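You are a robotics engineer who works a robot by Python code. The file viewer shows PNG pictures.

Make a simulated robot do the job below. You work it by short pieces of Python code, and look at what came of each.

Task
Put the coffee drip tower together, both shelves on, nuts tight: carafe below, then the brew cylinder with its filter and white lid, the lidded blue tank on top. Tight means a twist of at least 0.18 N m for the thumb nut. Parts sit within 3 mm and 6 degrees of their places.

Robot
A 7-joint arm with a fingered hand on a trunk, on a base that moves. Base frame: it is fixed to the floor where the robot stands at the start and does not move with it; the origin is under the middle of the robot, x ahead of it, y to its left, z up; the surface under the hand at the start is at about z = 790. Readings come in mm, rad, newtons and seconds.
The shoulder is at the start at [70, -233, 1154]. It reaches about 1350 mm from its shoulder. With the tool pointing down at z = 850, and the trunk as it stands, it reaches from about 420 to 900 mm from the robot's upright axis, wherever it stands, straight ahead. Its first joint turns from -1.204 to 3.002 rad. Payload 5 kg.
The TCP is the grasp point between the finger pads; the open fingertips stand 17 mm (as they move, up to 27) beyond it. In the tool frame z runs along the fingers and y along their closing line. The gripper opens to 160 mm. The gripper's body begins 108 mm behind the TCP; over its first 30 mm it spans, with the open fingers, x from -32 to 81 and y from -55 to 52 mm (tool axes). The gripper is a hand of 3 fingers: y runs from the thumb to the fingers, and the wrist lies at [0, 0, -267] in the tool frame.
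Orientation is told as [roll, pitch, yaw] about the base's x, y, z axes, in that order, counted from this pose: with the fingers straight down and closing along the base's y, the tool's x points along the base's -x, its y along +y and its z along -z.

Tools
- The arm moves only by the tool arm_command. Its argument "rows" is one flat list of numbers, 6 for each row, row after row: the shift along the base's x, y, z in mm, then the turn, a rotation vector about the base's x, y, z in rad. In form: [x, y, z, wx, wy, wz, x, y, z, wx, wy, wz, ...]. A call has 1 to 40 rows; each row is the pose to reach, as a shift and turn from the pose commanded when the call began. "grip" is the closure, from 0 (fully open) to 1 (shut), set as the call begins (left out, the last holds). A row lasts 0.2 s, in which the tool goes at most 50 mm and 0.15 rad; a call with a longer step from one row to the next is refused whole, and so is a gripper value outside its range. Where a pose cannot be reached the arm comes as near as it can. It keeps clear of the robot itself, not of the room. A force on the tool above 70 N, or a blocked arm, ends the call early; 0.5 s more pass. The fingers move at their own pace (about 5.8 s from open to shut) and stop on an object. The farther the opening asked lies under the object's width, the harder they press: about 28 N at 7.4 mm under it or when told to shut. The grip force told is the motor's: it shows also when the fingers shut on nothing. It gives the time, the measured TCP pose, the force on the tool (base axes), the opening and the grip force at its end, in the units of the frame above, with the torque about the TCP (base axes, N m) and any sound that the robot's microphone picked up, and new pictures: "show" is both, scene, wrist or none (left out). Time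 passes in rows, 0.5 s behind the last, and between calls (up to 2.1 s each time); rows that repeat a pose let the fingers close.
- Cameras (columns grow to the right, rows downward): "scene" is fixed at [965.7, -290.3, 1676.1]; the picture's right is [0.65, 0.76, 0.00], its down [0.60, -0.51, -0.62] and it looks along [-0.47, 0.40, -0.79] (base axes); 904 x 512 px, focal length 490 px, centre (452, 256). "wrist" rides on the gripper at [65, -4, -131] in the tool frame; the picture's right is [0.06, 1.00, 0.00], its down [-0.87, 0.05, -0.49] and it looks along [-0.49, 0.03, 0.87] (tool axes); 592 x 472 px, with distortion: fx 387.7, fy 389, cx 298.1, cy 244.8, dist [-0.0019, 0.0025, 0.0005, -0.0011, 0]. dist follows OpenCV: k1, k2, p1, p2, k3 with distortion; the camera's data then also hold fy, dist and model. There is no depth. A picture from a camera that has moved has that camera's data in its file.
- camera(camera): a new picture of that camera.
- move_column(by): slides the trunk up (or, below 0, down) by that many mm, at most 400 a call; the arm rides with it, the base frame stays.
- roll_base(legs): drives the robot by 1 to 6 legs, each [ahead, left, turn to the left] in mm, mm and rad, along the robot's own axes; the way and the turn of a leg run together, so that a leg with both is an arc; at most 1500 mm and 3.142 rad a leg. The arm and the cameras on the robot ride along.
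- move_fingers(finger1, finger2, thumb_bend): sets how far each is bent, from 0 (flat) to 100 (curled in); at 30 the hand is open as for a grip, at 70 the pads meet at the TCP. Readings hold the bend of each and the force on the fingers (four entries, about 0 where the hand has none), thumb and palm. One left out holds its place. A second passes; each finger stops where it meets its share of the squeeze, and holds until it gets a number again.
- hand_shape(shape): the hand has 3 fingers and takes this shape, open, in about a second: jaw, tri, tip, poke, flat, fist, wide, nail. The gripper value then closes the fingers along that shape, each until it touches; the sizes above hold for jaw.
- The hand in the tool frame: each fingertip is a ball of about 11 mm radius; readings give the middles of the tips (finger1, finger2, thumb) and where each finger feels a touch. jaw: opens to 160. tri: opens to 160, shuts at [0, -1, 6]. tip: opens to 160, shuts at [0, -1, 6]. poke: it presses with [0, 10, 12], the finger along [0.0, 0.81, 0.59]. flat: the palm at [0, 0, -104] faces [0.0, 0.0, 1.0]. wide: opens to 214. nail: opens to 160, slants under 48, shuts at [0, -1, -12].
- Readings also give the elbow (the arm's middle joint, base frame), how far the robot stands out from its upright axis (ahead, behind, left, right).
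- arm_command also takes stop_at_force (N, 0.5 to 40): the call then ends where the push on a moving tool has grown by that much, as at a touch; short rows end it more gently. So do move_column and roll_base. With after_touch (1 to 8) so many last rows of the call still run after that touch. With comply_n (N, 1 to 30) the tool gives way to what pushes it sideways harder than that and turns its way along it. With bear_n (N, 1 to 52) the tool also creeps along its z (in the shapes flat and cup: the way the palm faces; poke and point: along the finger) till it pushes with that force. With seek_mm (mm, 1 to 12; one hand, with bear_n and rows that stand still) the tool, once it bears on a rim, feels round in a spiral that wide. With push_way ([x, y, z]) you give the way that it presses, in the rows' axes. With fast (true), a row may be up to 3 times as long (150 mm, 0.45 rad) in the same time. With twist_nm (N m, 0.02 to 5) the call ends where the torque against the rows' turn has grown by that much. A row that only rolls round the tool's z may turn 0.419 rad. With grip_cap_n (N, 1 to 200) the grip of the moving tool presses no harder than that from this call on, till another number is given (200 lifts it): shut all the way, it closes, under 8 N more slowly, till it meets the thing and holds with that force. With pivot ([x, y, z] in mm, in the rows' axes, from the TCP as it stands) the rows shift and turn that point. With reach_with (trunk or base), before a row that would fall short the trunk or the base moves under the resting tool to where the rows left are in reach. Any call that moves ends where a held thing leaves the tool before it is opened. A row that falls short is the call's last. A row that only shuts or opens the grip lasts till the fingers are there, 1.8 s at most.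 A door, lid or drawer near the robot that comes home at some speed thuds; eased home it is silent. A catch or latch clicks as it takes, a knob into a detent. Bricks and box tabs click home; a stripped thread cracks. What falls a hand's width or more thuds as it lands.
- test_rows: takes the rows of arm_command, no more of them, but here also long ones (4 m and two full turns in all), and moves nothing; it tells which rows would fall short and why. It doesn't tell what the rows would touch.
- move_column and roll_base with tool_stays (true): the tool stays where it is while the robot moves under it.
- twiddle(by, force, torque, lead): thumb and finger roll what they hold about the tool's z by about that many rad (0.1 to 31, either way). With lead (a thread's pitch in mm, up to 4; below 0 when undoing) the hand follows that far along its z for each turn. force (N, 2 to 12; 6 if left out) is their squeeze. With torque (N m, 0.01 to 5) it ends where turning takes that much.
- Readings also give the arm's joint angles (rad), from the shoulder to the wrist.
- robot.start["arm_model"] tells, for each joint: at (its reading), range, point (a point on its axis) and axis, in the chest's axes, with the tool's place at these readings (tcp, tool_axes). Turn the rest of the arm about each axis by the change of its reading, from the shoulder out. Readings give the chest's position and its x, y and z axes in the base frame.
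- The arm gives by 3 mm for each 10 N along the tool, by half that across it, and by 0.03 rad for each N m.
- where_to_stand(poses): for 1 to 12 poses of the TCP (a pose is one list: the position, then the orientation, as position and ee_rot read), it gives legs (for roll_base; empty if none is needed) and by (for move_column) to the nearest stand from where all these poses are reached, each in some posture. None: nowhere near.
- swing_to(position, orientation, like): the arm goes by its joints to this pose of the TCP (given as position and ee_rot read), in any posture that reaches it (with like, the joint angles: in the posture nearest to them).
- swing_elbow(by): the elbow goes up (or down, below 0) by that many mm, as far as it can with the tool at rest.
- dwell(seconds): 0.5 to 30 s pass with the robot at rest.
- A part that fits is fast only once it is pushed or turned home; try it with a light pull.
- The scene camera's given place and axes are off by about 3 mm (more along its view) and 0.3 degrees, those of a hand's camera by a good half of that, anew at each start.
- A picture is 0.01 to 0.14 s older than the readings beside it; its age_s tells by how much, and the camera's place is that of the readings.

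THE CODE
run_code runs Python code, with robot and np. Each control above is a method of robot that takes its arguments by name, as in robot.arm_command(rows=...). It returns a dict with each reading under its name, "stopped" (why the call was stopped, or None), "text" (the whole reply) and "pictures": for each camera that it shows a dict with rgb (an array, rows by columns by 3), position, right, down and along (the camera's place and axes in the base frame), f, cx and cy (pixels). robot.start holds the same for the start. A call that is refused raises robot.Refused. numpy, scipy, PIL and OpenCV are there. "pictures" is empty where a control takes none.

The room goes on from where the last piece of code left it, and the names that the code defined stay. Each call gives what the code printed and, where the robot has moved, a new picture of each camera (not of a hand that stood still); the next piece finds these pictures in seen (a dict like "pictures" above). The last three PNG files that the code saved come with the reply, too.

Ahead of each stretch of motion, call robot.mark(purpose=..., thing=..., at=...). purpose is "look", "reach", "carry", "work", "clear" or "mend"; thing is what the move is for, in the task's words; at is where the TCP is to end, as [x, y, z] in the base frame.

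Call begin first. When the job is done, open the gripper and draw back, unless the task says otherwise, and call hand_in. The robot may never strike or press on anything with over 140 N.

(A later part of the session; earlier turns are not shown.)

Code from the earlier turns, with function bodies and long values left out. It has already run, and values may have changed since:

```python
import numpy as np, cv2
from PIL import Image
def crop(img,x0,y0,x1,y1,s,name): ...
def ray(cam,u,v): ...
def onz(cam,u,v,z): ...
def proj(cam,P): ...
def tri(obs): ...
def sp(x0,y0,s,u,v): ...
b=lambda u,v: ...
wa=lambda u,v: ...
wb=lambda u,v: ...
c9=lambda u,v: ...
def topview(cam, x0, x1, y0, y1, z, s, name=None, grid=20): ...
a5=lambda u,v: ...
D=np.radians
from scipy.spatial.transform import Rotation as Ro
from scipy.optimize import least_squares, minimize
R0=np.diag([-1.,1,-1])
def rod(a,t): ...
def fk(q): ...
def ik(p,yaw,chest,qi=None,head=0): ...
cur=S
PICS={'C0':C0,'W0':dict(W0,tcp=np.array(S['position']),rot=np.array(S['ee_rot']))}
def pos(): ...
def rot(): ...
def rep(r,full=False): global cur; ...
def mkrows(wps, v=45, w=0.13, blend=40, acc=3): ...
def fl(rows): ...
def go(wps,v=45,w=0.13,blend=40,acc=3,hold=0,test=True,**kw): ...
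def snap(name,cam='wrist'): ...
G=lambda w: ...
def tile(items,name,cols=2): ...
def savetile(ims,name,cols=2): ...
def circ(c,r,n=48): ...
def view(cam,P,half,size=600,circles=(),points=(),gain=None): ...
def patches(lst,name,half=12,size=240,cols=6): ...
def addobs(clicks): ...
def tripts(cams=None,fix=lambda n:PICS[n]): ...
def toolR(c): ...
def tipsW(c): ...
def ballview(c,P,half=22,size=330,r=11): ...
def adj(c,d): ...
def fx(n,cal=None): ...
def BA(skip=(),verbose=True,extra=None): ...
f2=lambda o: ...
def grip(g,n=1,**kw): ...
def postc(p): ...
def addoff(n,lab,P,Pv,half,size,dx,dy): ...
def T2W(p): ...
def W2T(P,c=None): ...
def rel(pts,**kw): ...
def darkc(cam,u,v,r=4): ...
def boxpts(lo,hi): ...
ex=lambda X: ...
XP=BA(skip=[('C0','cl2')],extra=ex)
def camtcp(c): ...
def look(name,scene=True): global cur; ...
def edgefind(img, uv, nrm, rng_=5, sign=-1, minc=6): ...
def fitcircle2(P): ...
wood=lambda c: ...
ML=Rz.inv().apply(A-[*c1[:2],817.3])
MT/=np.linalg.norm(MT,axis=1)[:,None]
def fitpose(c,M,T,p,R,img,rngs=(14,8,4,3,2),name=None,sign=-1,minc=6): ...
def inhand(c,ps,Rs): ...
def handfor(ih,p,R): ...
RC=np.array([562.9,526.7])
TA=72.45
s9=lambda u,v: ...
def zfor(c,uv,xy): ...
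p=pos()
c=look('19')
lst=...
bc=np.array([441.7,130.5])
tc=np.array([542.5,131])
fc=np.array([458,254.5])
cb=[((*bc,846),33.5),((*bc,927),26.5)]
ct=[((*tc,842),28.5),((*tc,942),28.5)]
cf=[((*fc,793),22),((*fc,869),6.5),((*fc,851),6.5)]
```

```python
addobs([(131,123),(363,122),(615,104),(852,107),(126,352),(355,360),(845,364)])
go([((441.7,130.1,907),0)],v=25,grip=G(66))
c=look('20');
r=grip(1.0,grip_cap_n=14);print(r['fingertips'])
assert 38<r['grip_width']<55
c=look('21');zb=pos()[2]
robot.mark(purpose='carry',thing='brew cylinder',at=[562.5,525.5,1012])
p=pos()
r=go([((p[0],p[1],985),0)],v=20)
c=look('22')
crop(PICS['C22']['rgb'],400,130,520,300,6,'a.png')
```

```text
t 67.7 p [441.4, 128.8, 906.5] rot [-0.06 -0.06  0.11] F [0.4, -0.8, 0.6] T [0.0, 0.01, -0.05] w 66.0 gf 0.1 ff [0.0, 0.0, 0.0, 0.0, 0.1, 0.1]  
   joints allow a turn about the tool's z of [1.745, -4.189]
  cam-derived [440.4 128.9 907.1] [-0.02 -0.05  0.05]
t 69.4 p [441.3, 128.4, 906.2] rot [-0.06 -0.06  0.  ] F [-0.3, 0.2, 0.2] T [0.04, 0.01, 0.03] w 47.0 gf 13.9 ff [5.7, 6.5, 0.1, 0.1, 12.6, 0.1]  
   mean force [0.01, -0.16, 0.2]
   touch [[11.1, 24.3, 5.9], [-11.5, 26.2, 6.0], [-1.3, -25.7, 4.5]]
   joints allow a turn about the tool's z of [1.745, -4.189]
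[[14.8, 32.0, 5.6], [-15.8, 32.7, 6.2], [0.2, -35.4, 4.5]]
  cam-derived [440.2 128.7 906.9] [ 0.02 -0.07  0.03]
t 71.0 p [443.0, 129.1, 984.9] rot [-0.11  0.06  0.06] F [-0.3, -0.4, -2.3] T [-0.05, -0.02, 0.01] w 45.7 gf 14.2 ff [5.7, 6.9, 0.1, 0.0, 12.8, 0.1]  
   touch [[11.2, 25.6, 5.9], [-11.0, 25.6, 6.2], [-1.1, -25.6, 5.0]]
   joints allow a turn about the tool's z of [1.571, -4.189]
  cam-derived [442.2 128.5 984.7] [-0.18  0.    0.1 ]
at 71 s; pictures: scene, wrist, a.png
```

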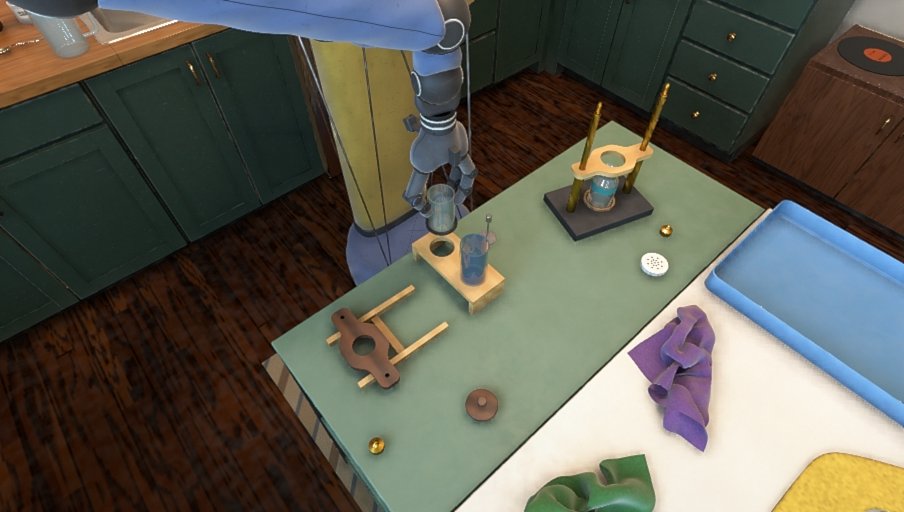

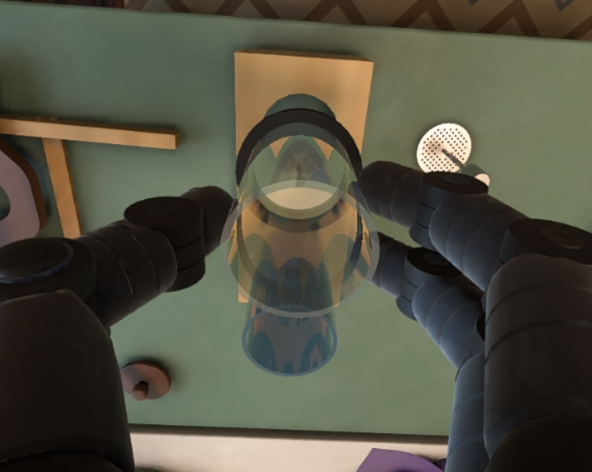

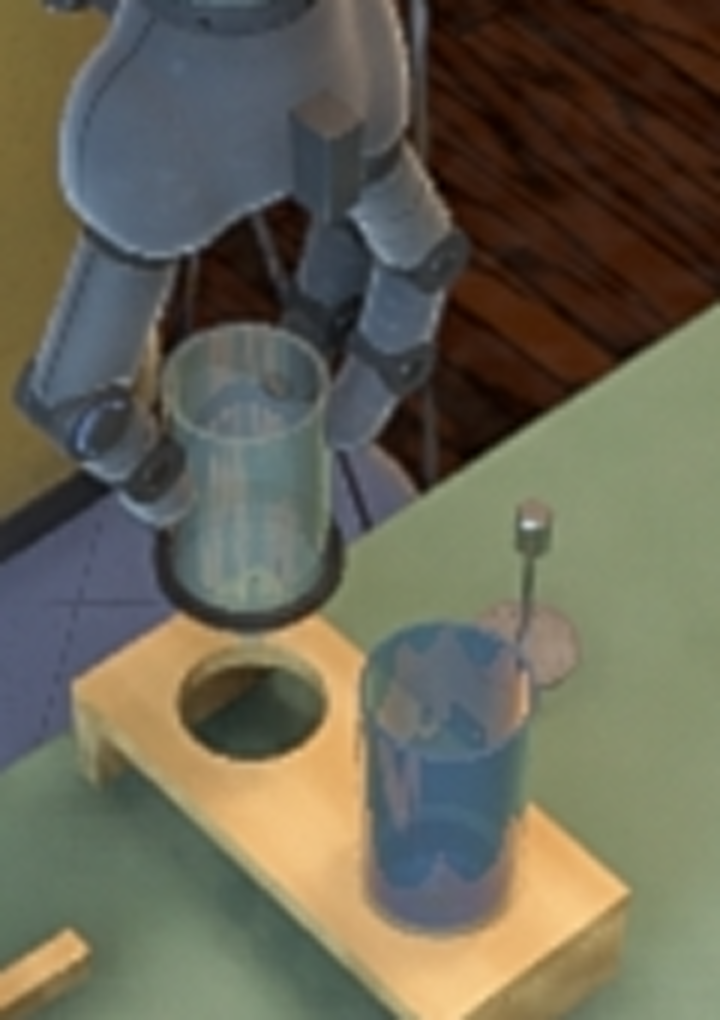

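```python
def fitcirc(c,C,r,arcs=((0,360),),free='xy',rngs=(6,3,2),img=None,sign=0,minc=3,R=None):
    # arcs: base-frame angles in degrees
    t=np.concatenate([np.radians(np.arange(a,b_,3.)) for a,b_ in arcs]);U=np.c_[np.cos(t),np.sin(t),0*t]
    if R is not None:U=R.apply(U)
    img=c['rgb'].astype(float) if img is None else img
    x=np.r_[C,r].astype(float);idx=['xyzr'.index(k) for k in free]
    for rg in rngs:
        uv=proj(c,x[:3]+x[3]*U);tg=proj(c,x[:3]+x[3]*U+.1*np.cross([0,0,1.],U))-uv;tg/=np.linalg.norm(tg,axis=1)[:,None];n=np.c_[-tg[:,1],tg[:,0]]
        n*=np.sign(((proj(c,x[:3]+(x[3]+.1)*U)-uv)*n).sum(1))[:,None]
        E,ok=edgefind(img,uv,n,rg,sign,minc)
        def f(y):
            z=x.copy();z[idx]=y;return ((proj(c,z[:3]+z[3]*U[ok])-E[ok])*n[ok]).sum(1)
        rr=least_squares(f,x[idx],loss='cauchy',f_scale=rg/6);x[idx]=rr.x
    print('circle',x.round(2),'n',ok.sum(),'/',len(t),'med',np.median(abs(rr.fun)).round(2));return x
c=fx('W22')
k1=fitcirc(c,T2W([-0.5,1.5,61]),33.3,((100,260),));k2=fitcirc(c,T2W([-0.5,1.5,-20]),26.3,((-70,70),(150,210)),rngs=(3,2))
print(W2T(k1[:3]),W2T(k2[:3]))
v0=view(c,T2W([0,0,20]),45,700,[(k1[:3],k1[3]),(k2[:3],k2[3])])
off=Ro.from_euler('z',D(32)).apply(rot().inv().apply(k1[:3]-pos()));RC=np.array([562.6,526.5]);tg=RC-off[:2];print(tg)
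p=pos()
go([((p[0],p[1]+20,1060),3),((470,380,1240),None),((tg[0],tg[1],1250),32),((tg[0],tg[1],1062),32)],blend=50,v=42)
c=look('23')
ps,Rs=fitpose(c,ML,MT,[*RC,946.3],Ro.from_euler('z',D(TA)),wood(c),(5,3,2),name='b.png')
savetile([v0,view(c,T2W([0,0,60]),60,700)],'a.png')
crop(PICS['C23']['rgb'],560,60,680,220,7,'c.png')
```

```text
circle [442.61 129.36 923.7   33.3 ] n 54 / 54 med 0.42
circle [ 443.32  129.9  1004.7    26.3 ] n 36 / 67 med 0.19
[-0.38   1.012 61.002] [ -1.083   1.3   -19.999]
[562.814 525.44 ]
t 75.2 p [562.6, 526.5, 1063.6] rot [-0.17  0.06 32.03] F [0.7, -0.3, -1.6] T [0.05, 0.0, -0.03] w 45.6 gf 14.5 ff [5.8, 6.9, 0.1, 0.0, 12.8, 0.1]  
   touch [[11.0, 25.0, 6.1], [-11.4, 25.6, 5.9], [-1.1, -26.7, 5.0]]
   joints allow a turn about the tool's z of [1.92, -4.363]
  cam-derived [ 563.6  528.  1062.7] [-0.17  0.14 31.95]
fit [562.28 527.48 946.65] [-1.12  0.5  72.43] n 138 med 0.17
at 75 s; pictures: scene, wrist, b.png, a.png, c.png
```

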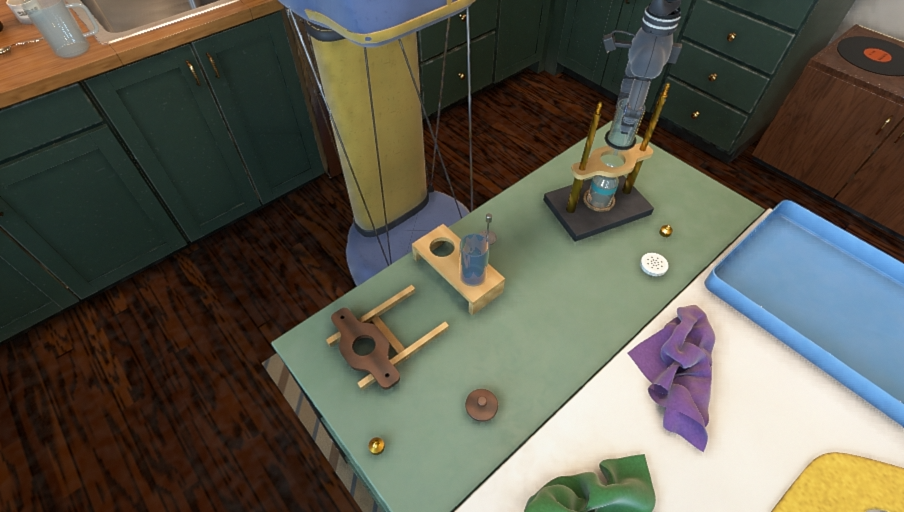

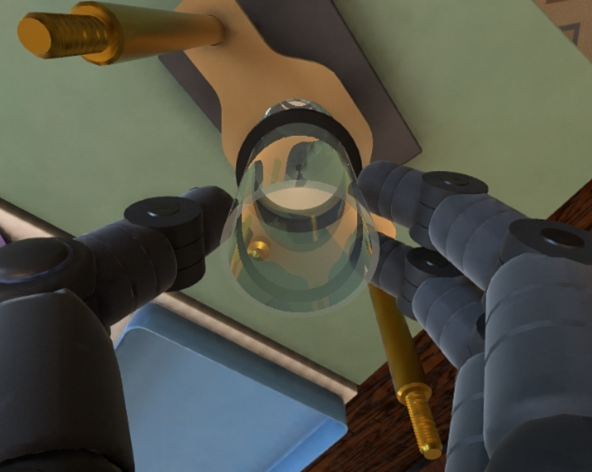

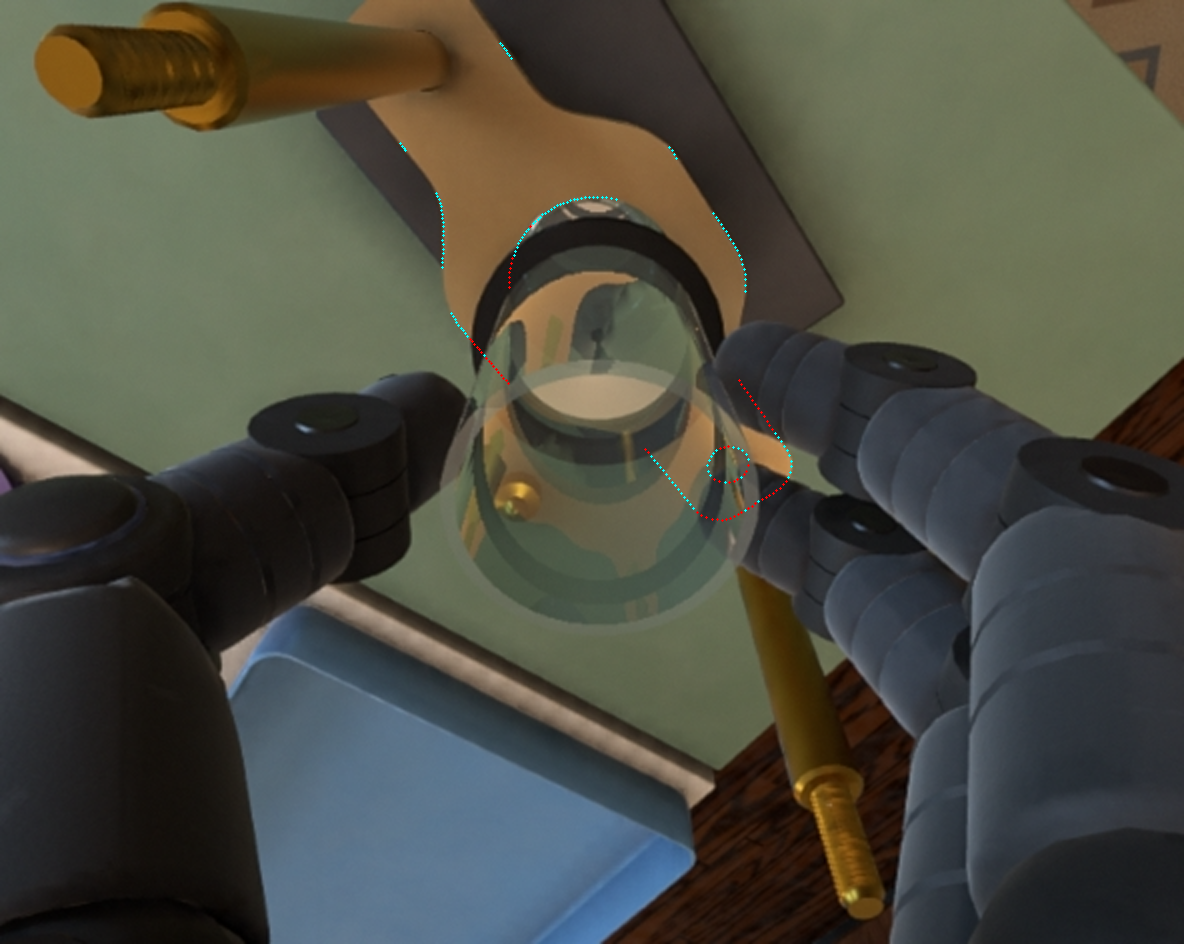

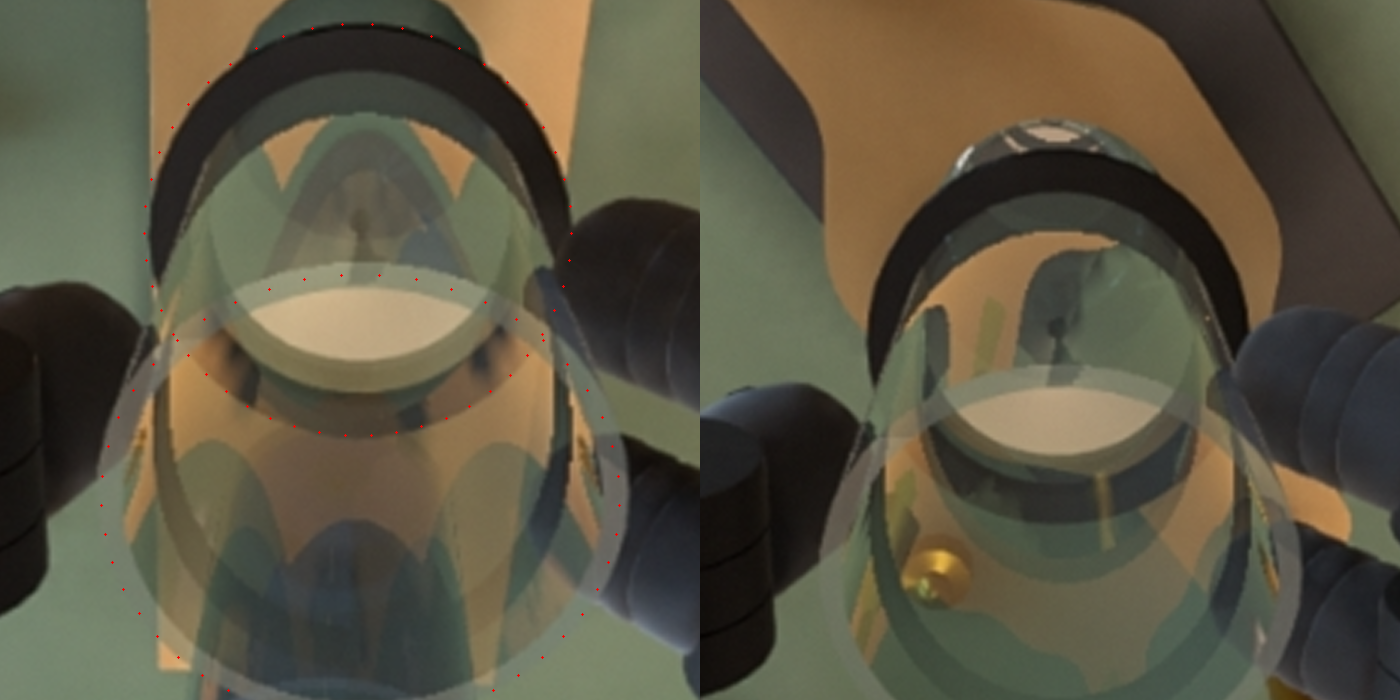

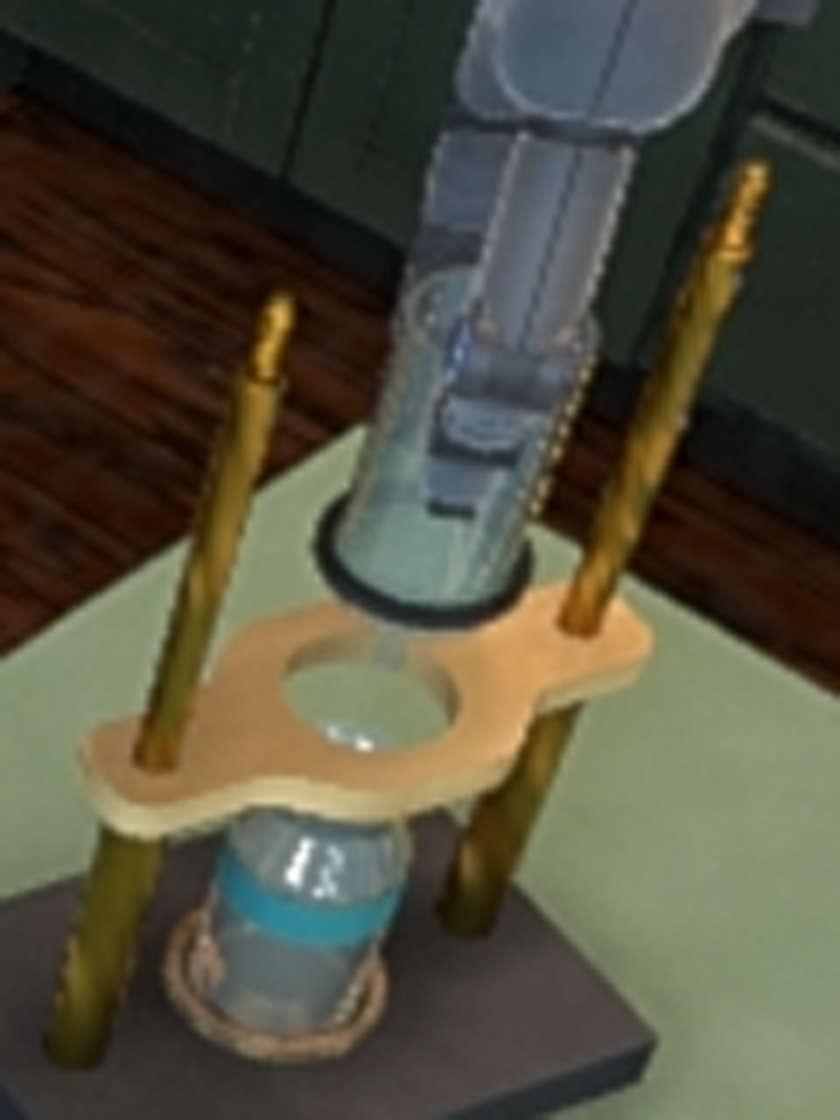

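```python
k1=fitcirc(c,T2W([-0.4,1.0,61]),32.8,((130,290),),free='xyr',img=wood(c),sign=1)
h=fitcirc(c,[562.3,527.4,946.5],27.7,((160,262),),img=wood(c),sign=1,rngs=(3,2))
d=(h[:2]+ps[:2])/2-k1[:2];print(d)
assert np.linalg.norm(d)<4
r=rel([(d[0],d[1],z) for z in (-5,-10,-15,-20,-25,-30,-35,-40,-44,-47,-49,-51,-52.5,-54,-55.5,-57)],stop_at_force=4)
c=look('24')
crop(PICS['C24']['rgb'],560,60,680,220,7,'c.png')
```

```text
circle [ 562.34  528.66 1001.74   32.34] n 54 / 54 med 0.19
circle [562.36 527.5  946.5   27.7 ] n 34 / 34 med 0.1
[-0.02  -1.176]
t 78.7 p [562.6, 524.9, 1012.0] rot [-0.17 -0.06 31.91] F [-0.1, -0.2, 1.4] T [-0.01, 0.01, -0.03] w 45.6 gf 13.6 ff [5.8, 6.9, 0.0, 0.0, 13.5, 0.0] STOP: stopped in row 15: the force on the tool changed by as much as was asked; the commanded pose now lies on the row's line, as far along as the tool got
   touch [[11.3, 25.1, 6.4], [-11.0, 25.7, 5.6], [-1.0, -25.5, 5.4]]
   joints allow a turn about the tool's z of [1.92, -4.363]
   stopped in row 15 the force on the tool changed by as much as was asked; the commanded pose now lies on the row's line, as far along as the tool got
  cam-derived [ 561.8  526.3 1011.8] [-0.07  0.01 31.98]
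at 79 s; pictures: scene, wrist, c.png
```

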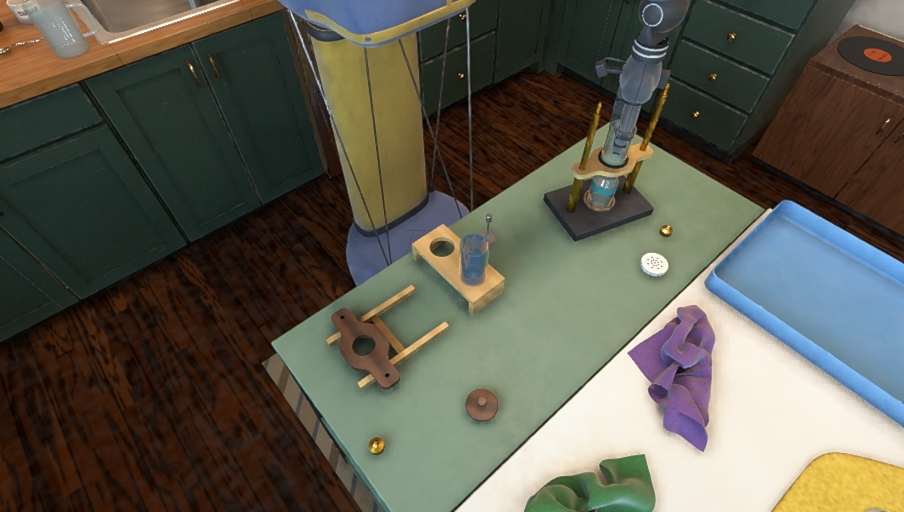

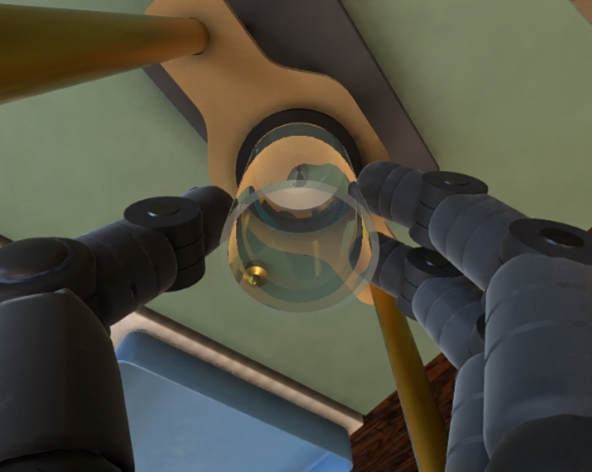

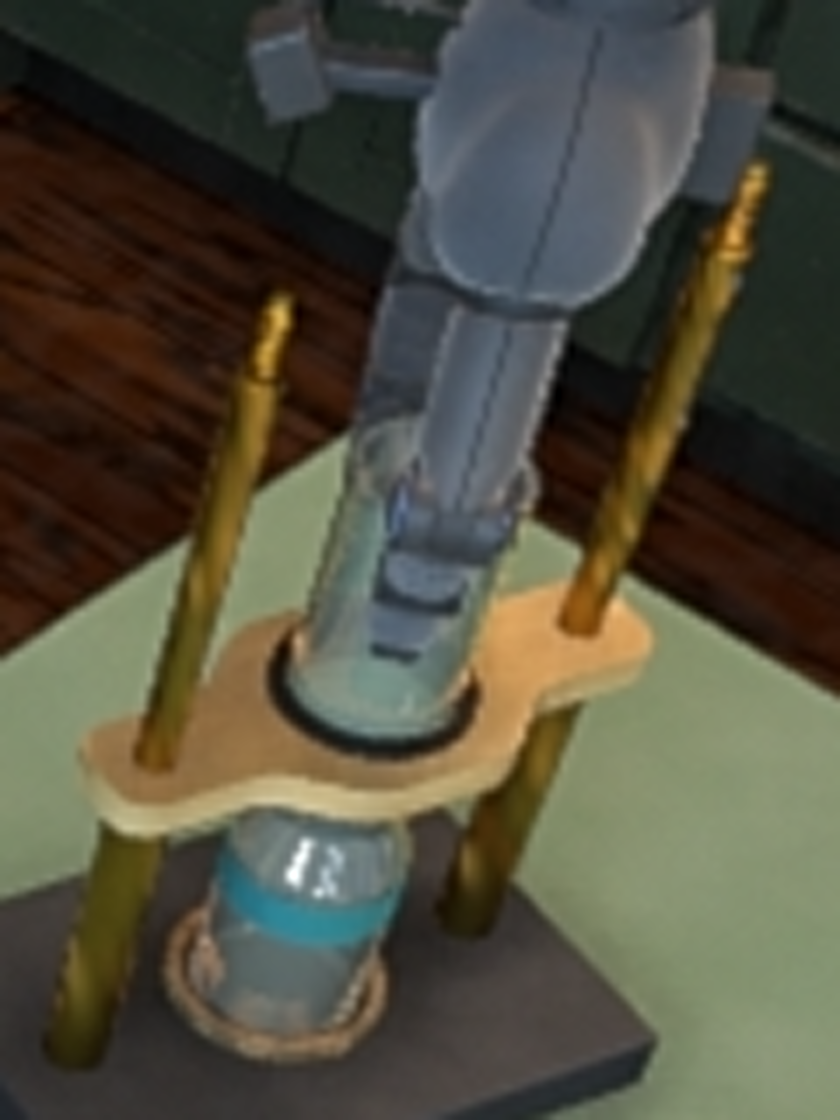

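```python
c=fx('W20');k=fitcirc(c,[441,130,846],32.4,((100,260),),img=wood(c),sign=1)
bc=k[:2]
v=[view(c,(*bc,860),45,800,[((*bc,z),23.5) for z in (830,)],gain=1),view(fx('W19'),(441.7,131.1,860),45,800,[((441.7,131.1,z),23.5) for z in (830,)],gain=1)]
savetile(v,'a.png')
fc=np.array([458,255])
cf=[((*fc,793),22.3),((*fc,869),6.5),((*fc,851),6.5)]
savetile([view(fx(n),(*fc,830),50,600,cf,gain=1) for n in ('W22','C22')]+[view(fx(n),(762.3,476.4,800),45,600,gain=1) for n in ('W15','C22')],'b.png')
```

```text
circle [439.51 129.47 846.    32.4 ] n 54 / 54 med 0.1
at 79 s; pictures: a.png, b.png
```

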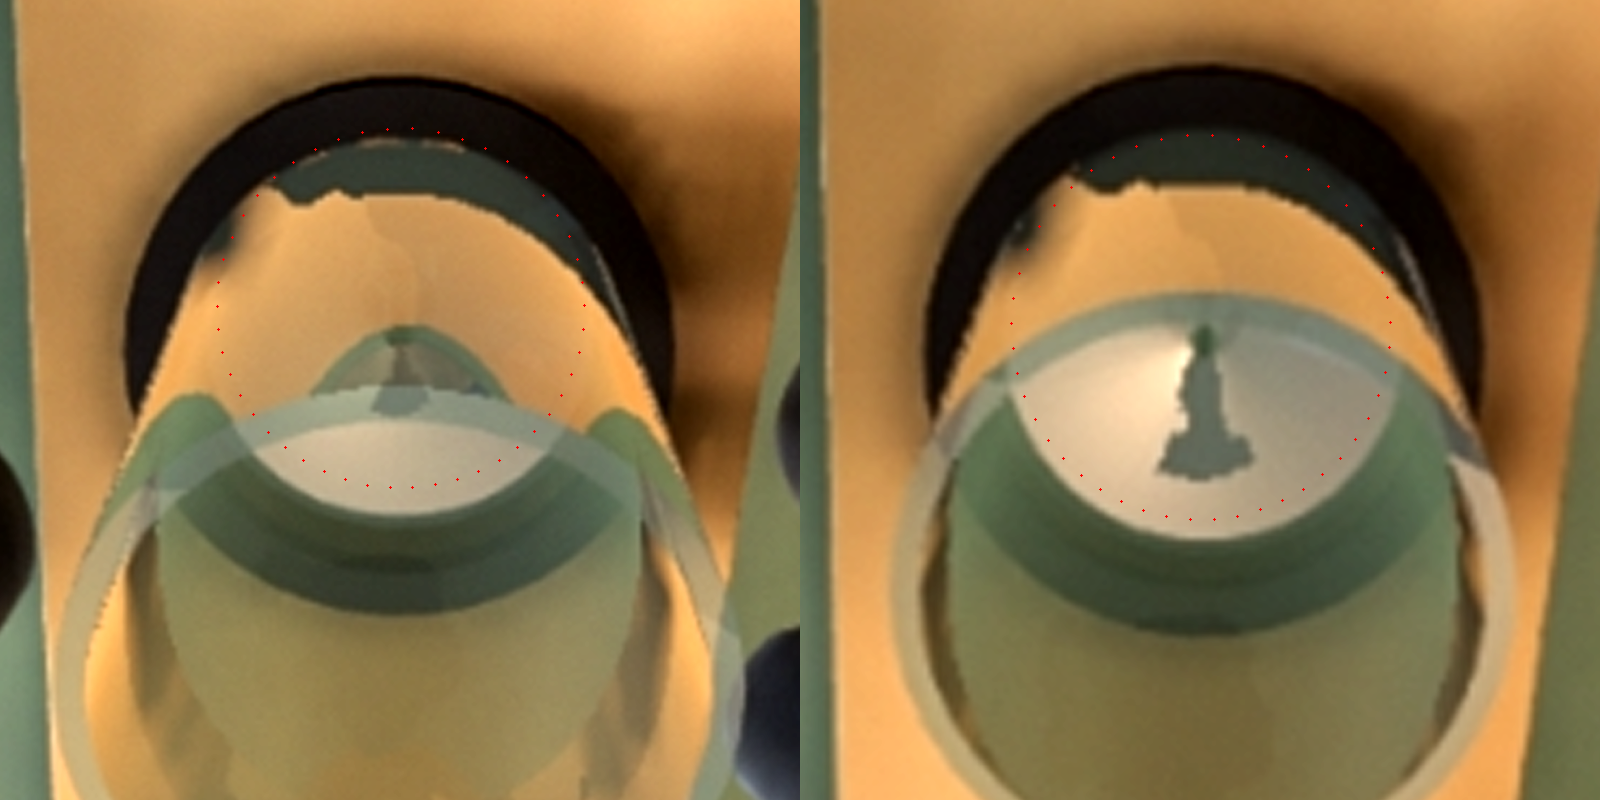

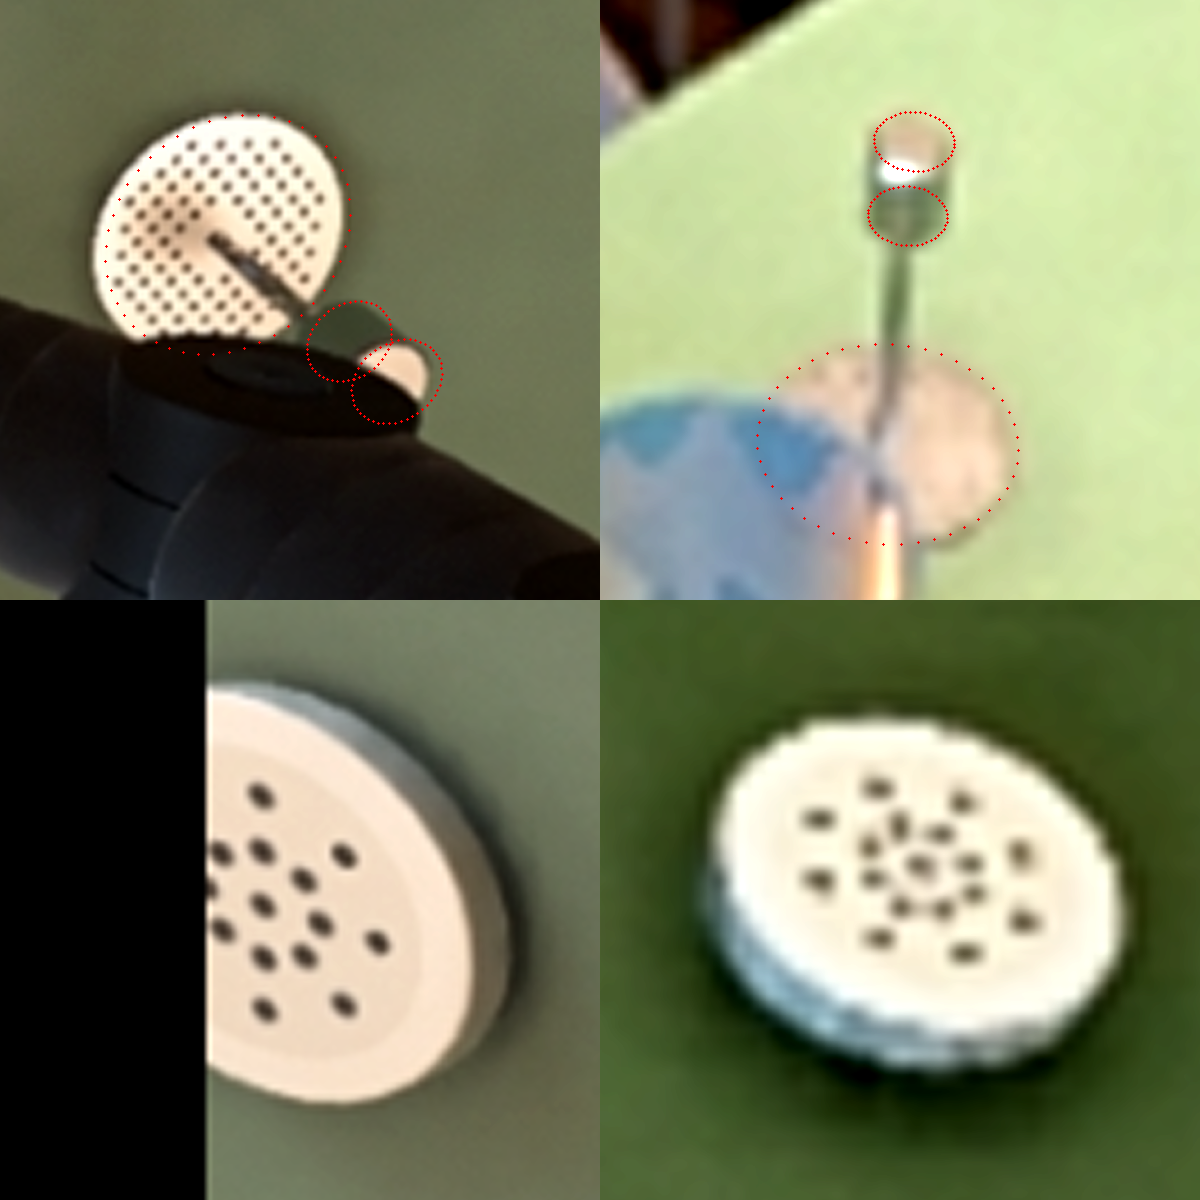

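```python
robot.mark(purpose='clear',thing='brew cylinder',at=[562,526,1150])
grip(G(62))
p=pos()
go([((p[0],p[1],1150),32)],v=35)
c=look('25')
robot.mark(purpose='reach',thing='filter',at=[457.7,254.6,869])
r=rep(robot.hand_shape(shape='tip'));print(r['fingertips'])
go([((545,460,1160),None),((457.7,254.6,1110),20),((457.7,254.6,915),20)],blend=70,v=32,grip=G(32))
c=look('26');print(cur['fingertips'])
Image.fromarray(PICS['W25']['rgb']).save('a.png')
```

```text
t 80.0 p [562.1, 524.5, 1011.8] rot [-0.23 -0.06 31.91] F [1.3, 0.4, 0.3] T [0.0, 0.01, 0.03] w 61.7 gf 0.1 ff [0.0, 0.0, 0.1, 0.1, 0.0, 0.0]  
   mean force [0.0, -0.03, 0.25]
   joints allow a turn about the tool's z of [1.92, -4.363]
t 81.7 p [561.6, 523.4, 1149.8] rot [ 0.29  0.34 31.91] F [0.1, 0.3, -0.4] T [0.01, -0.03, 0.0] w 61.8 gf 0.1 ff [0.1, 0.2, 0.1, 0.0, 0.0, 0.0]  
   joints allow a turn about the tool's z of [1.92, -4.363]
  cam-derived [ 560.8  523.7 1150.5] [ 0.33  0.32 31.94]
t 82.6 p [561.4, 523.4, 1149.7] rot [ 0.29  0.34 31.91] F [0.1, 0.0, 0.6] T [0.06, 0.02, -0.01] w 160.2 gf 0.1 ff [0.1, 0.0, 0.0, 0.0, 0.0, 0.1]  
[[14.7, 88.7, 7.1], [-15.4, 89.6, 6.2], [-0.4, -90.0, 6.5]]
t 86.5 p [459.4, 256.4, 914.2] rot [ 0.17 -0.17 20.45] F [-0.1, 0.1, -0.3] T [0.02, 0.02, -0.01] w 32.3 gf 0.0 ff [0.0, 0.0, 0.0, 0.0, 0.0, 0.0]  
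   joints allow a turn about the tool's z of [1.745, -4.189]
  cam-derived [459.3 255.8 914.5] [ 0.17 -0.25 20.47]
[[15.7, 25.3, 7.0], [-15.6, 26.2, 6.2], [0.3, -28.1, 3.8]]
at 87 s; pictures: scene, wrist, a.png
```

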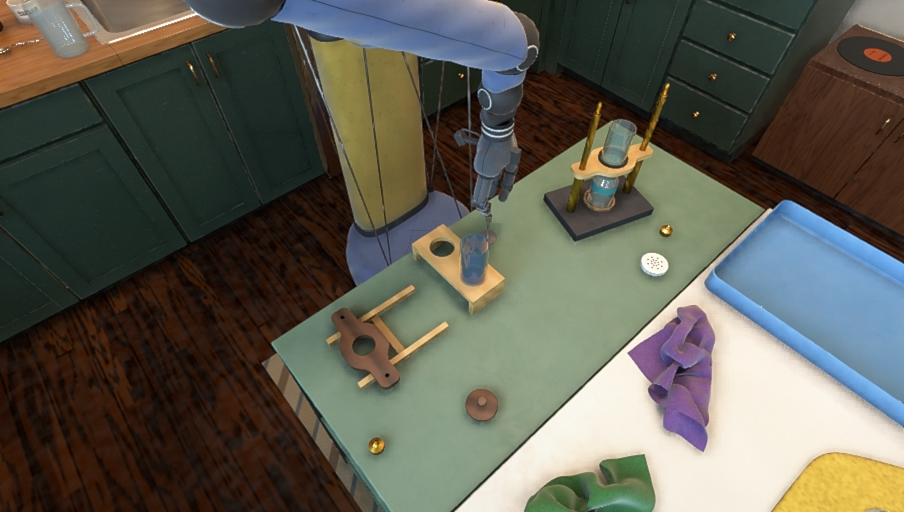

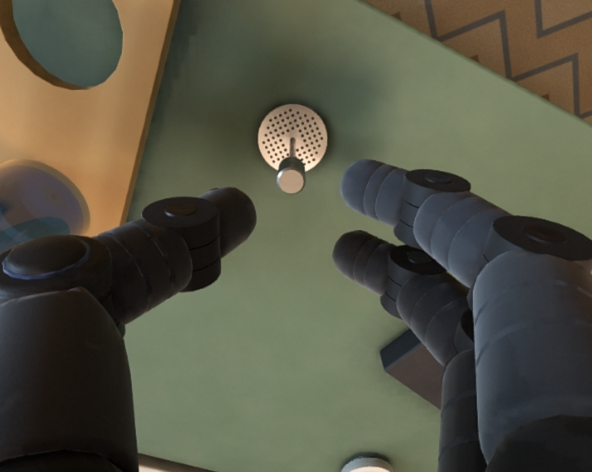

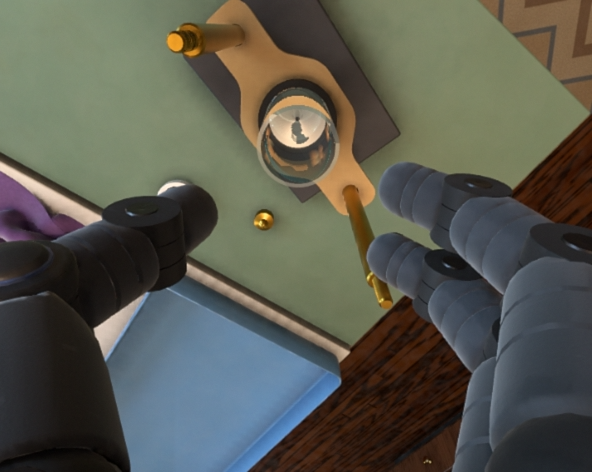

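```python
gray=lambda c:c['rgb'].astype(float).mean(2)
red=lambda c:c['rgb'][...,0].astype(float)
kd=fitcirc(c,[458,255,792.5],22.5,((40,320),),free='xyr',img=red(c),sign=-1)
kk=fitcirc(c,[*kd[:2],869],6,((0,360),),free='yzr',img=red(c),sign=-1,rngs=(4,2))
savetile([view(c,(*kd[:2],835),35,900,[(kd[:3],kd[3]),(kk[:3],kk[3]),((*kd[:2],852),6.8)])],'a.png',1)
c25=fx('W25');kr=fitcirc(c25,[562,526,1031.5],26.3,((-60,120),),free='xyr',rngs=(3,2))
savetile([view(c25,(562,526,1031),40,800,[(kr[:3],26.3),(kr[:3],23.5)])],'b.png',1)
```

```text
circle [458.97 253.12 792.5   22.71] n 92 / 94 med 0.06
circle [458.97 253.01 868.71   6.02] n 118 / 120 med 0.08
circle [ 563.04  525.28 1031.5    25.26] n 60 / 60 med 0.38
at 87 s; pictures: a.png, b.png
```

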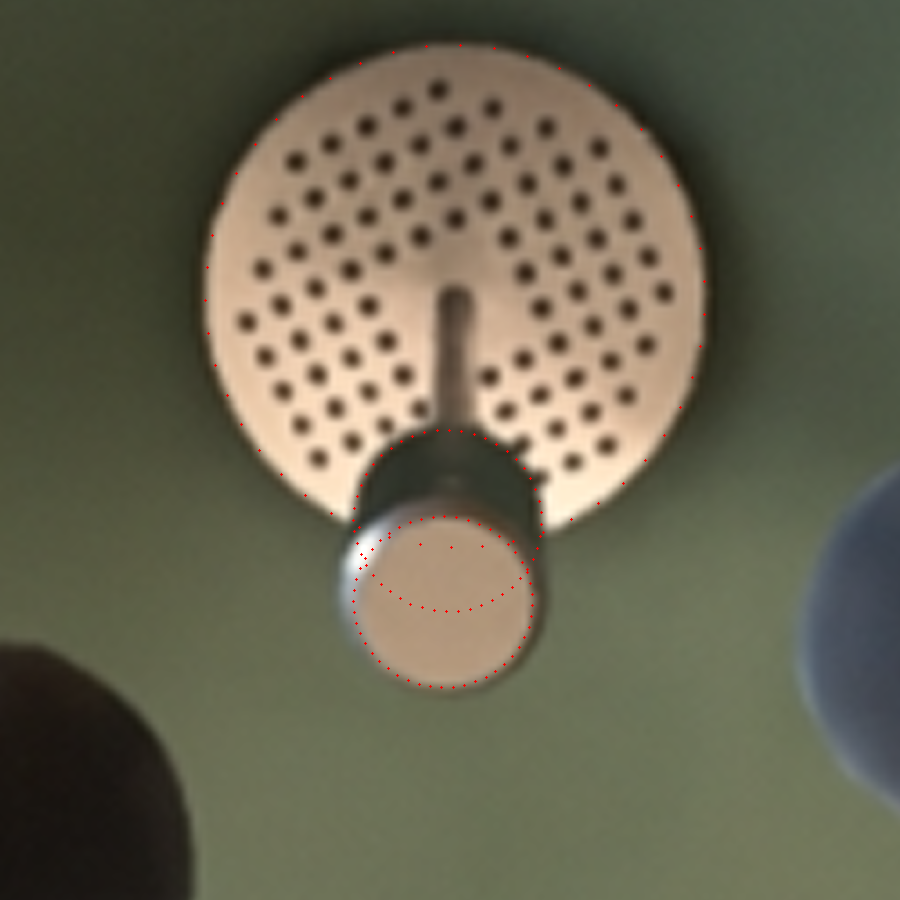

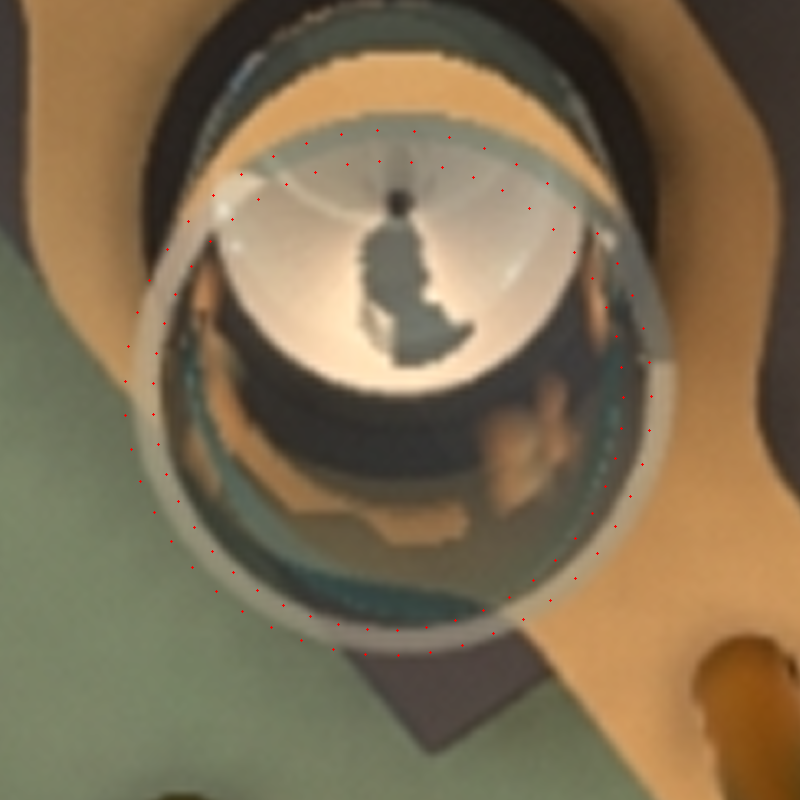

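```python
go([((460.5,249.0,890),20.4),((460.5,249.0,868.5),20.4)],v=18,grip=G(26))
c=look('27');print(cur['fingertips'])
kd=fitcirc(c,[459,253,792.5],22.7,((70,330),),free='xyz',img=red(c),sign=-1)
kk=fitcirc(c,[*kd[:2],kd[2]+76.2],6.02,((0,360),),free='xy',img=red(c),sign=-1,rngs=(4,2))
print(W2T(kk[:3]),W2T(kd[:3]))
```

```text
t 87.9 p [459.7, 246.5, 869.3] rot [-0.23  0.11 20.11] F [1.3, -0.2, -0.4] T [-0.01, 0.03, 0.02] w 24.5 gf 0.2 ff [0.0, 0.0, 0.0, 0.1, 0.0, 0.0]  
   joints allow a turn about the tool's z of [1.92, -4.189]
  cam-derived [459.5 247.9 869.2] [-0.18  0.07 20.15]
[[14.8, 23.5, 7.1], [-14.6, 23.9, 6.6], [0.6, -25.1, 4.8]]
circle [458.52 253.7  792.99  22.7 ] n 72 / 87 med 0.06
circle [458.48 253.74 869.19   6.02] n 117 / 120 med 0.15
[-1.016  5.833  0.02 ] [-1.127  6.027 76.22 ]
at 88 s; pictures: scene, wrist
```

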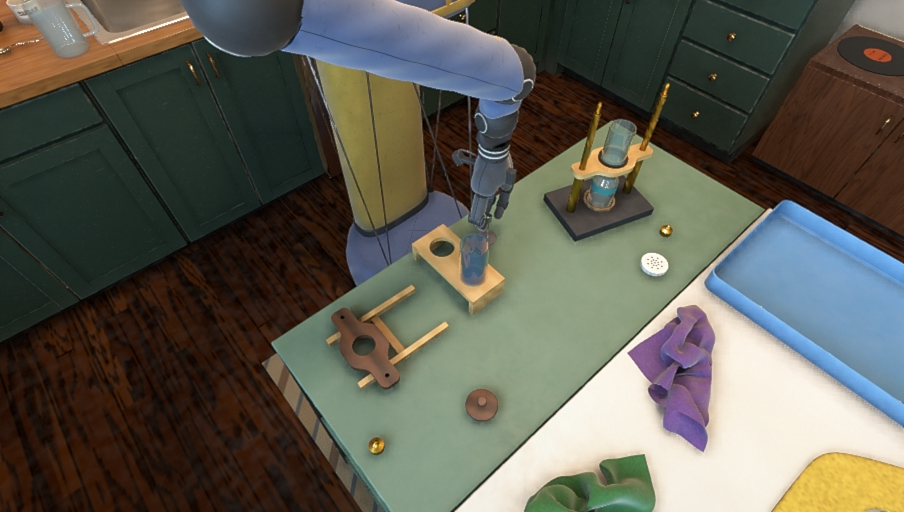

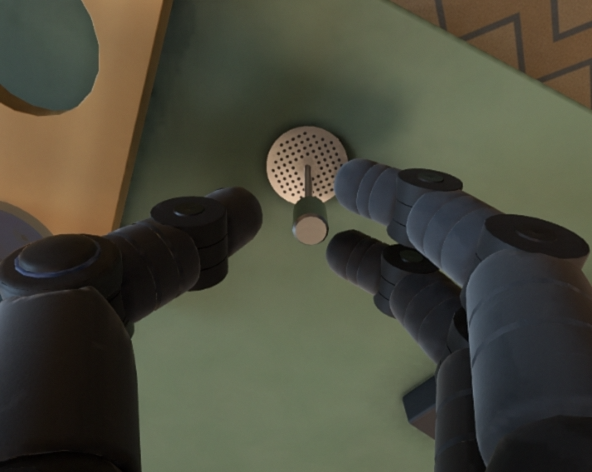

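```python
r=rel([(-0.3,1.25,-0.5)]*8,grip=1.0,grip_cap_n=5);print(r['fingertips'],r['bend'])
c=look('28')
kd=fitcirc(c,[458.5,253.5,792.5],22.7,((140,290),),free='xy',img=red(c),sign=-1)
kk=fitcirc(c,[*kd[:2],kd[2]+76.2],6.02,((0,360),),free='xy',img=red(c),sign=-1,rngs=(8,4,2))
print(W2T(kk[:3]),W2T(kd[:3]))
savetile([view(c,T2W([0,4,15]),35,900,[(kd[:3],kd[3]),(kk[:3],kk[3])],gain=1)],'a.png',1)
```

```text
t 89.6 p [459.9, 249.8, 868.8] rot [-0.23  0.11 20.11] F [-0.1, 0.5, 0.3] T [0.0, 0.01, -0.01] w 0.0 gf 4.3 ff [2.6, 2.8, 0.1, 0.0, 3.8, 0.1]  
   mean force [-0.1, 0.11, -0.2]
   touch [[6.7, 6.8, 5.4], [-7.8, 6.7, 5.1], [-0.3, -1.4, 5.5]]
   joints allow a turn about the tool's z of [1.92, -4.189]
[[14.6, 10.3, 6.8], [-14.5, 10.6, 6.2], [0.4, -11.5, 4.9]] [70.0, 70.0, 70.0]
  cam-derived [459.7 249.6 867.6] [-0.15  0.17 20.08]
circle [458.51 253.3  792.5   22.7 ] n 50 / 50 med 0.07
circle [457.75 255.56 868.7    6.02] n 120 / 120 med 0.11
[-0.167  6.266 -1.101] [-0.328  4.084 75.105]
at 90 s; pictures: scene, wrist, a.png
```

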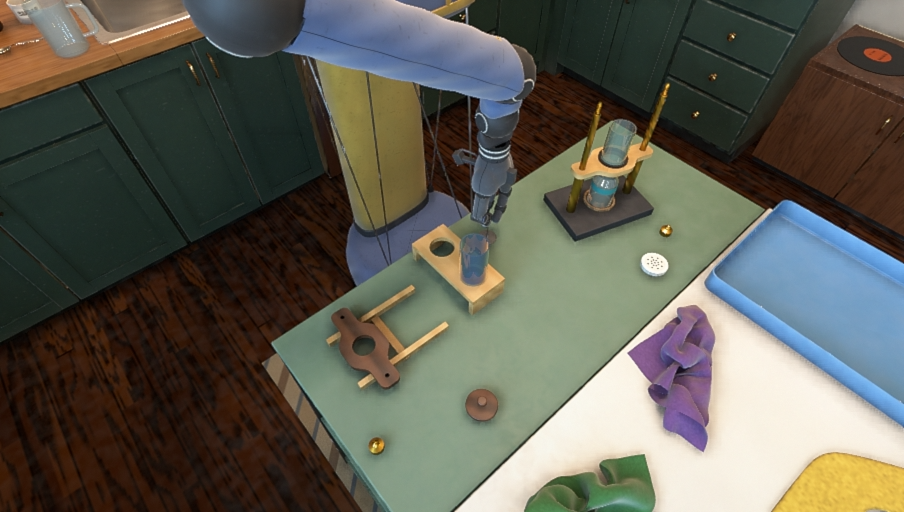

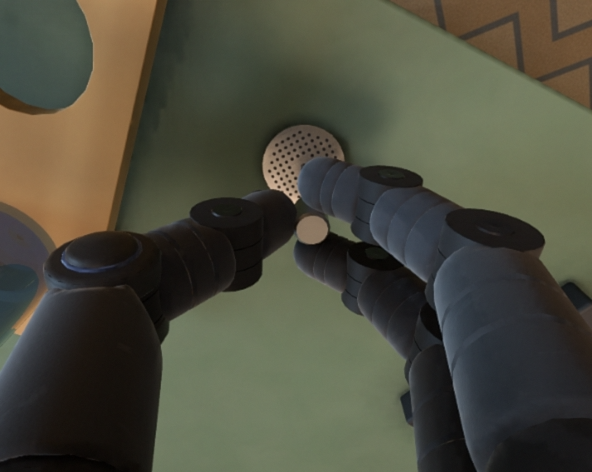

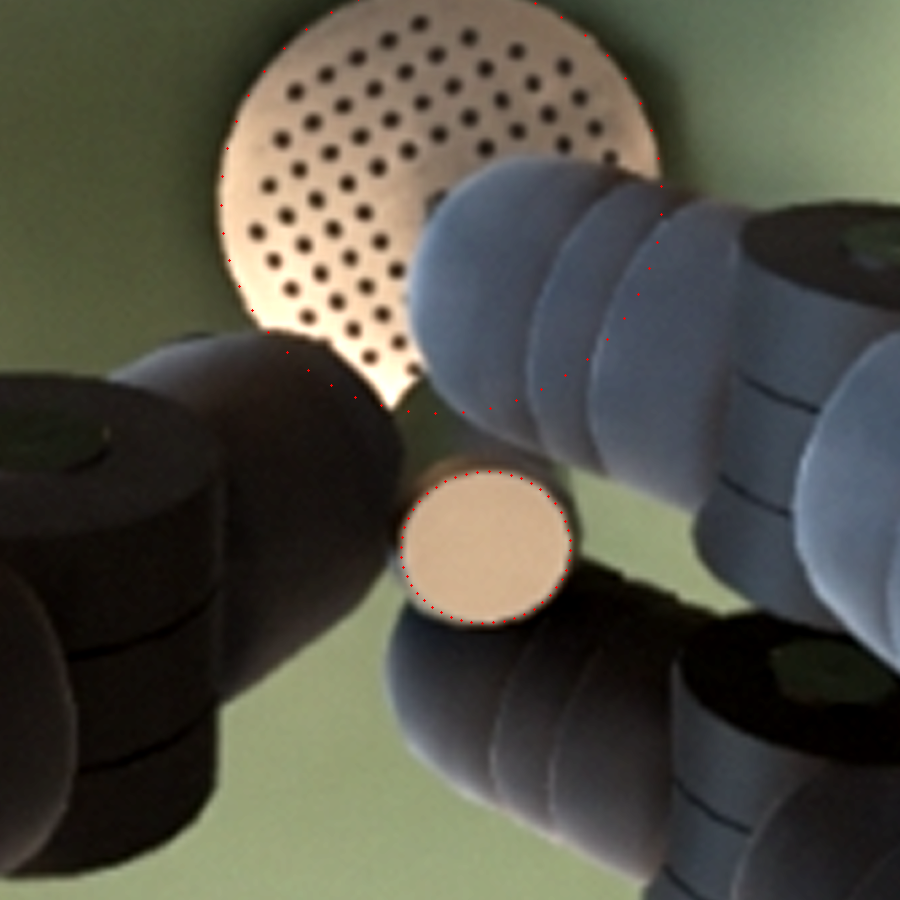

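```python
robot.mark(purpose='carry',thing='filter',at=[564.7,523,1048])
p=pos();Rt=Ro.from_euler('z',D(32))*Ro.from_euler('x',D(1.5))
tg=RC-Rt.apply(R0@[-0.3,4.1,75])[:2];print(tg)
go([((p[0],p[1],900),20.1),((p[0],p[1]+10,1050),22),((480,420,1215),None),((tg[0],tg[1],1220),Rt),((tg[0],tg[1],1120),Rt)],blend=55,v=36,acc=5)
c=look('29')
kd=fitcirc(c,T2W([-0.3,4.1,75.1]),22.7,((150,300),),free='xy',img=red(c),sign=-1,rngs=(4,2))
kk=fitcirc(c,T2W([-0.2,6.3,-1.1]),6.02,((0,360),),free='xy',rngs=(3,2),img=red(c),sign=-1)
print(W2T(kk[:3]),W2T(kd[:3]))
savetile([view(c,T2W([0,4,75]),40,900,[(kd[:3],kd[3]),(kk[:3],kk[3]),((*RC,1031.5),26.5)])],'a.png',1)
crop(PICS['C29']['rgb'],570,30,690,190,7,'c.png')
```

```text
[565.558 521.2  ]
t 94.4 p [566.4, 521.7, 1119.7] rot [ 1.43 -0.29 31.86] F [0.7, -0.5, -0.1] T [-0.02, 0.02, 0.0] w 0.0 gf 5.1 ff [3.0, 4.4, 0.0, 0.0, 4.3, 0.0]  
   touch [[6.5, 8.3, 5.0], [-6.9, 8.9, 5.5], [-0.9, 0.5, 5.2]]
   joints allow a turn about the tool's z of [1.92, -4.363]
  cam-derived [ 566.4  522.8 1118.7] [ 1.57 -0.31 31.68]
circle [ 562.53  527.45 1043.76   22.7 ] n 22 / 50 med 0.14
circle [ 562.93  529.61 1119.99    6.02] n 118 / 120 med 0.08
[-0.689  7.662 -1.06 ] [ 1.203  3.955 75.088]
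at 94 s; pictures: scene, wrist, a.png, c.png
```

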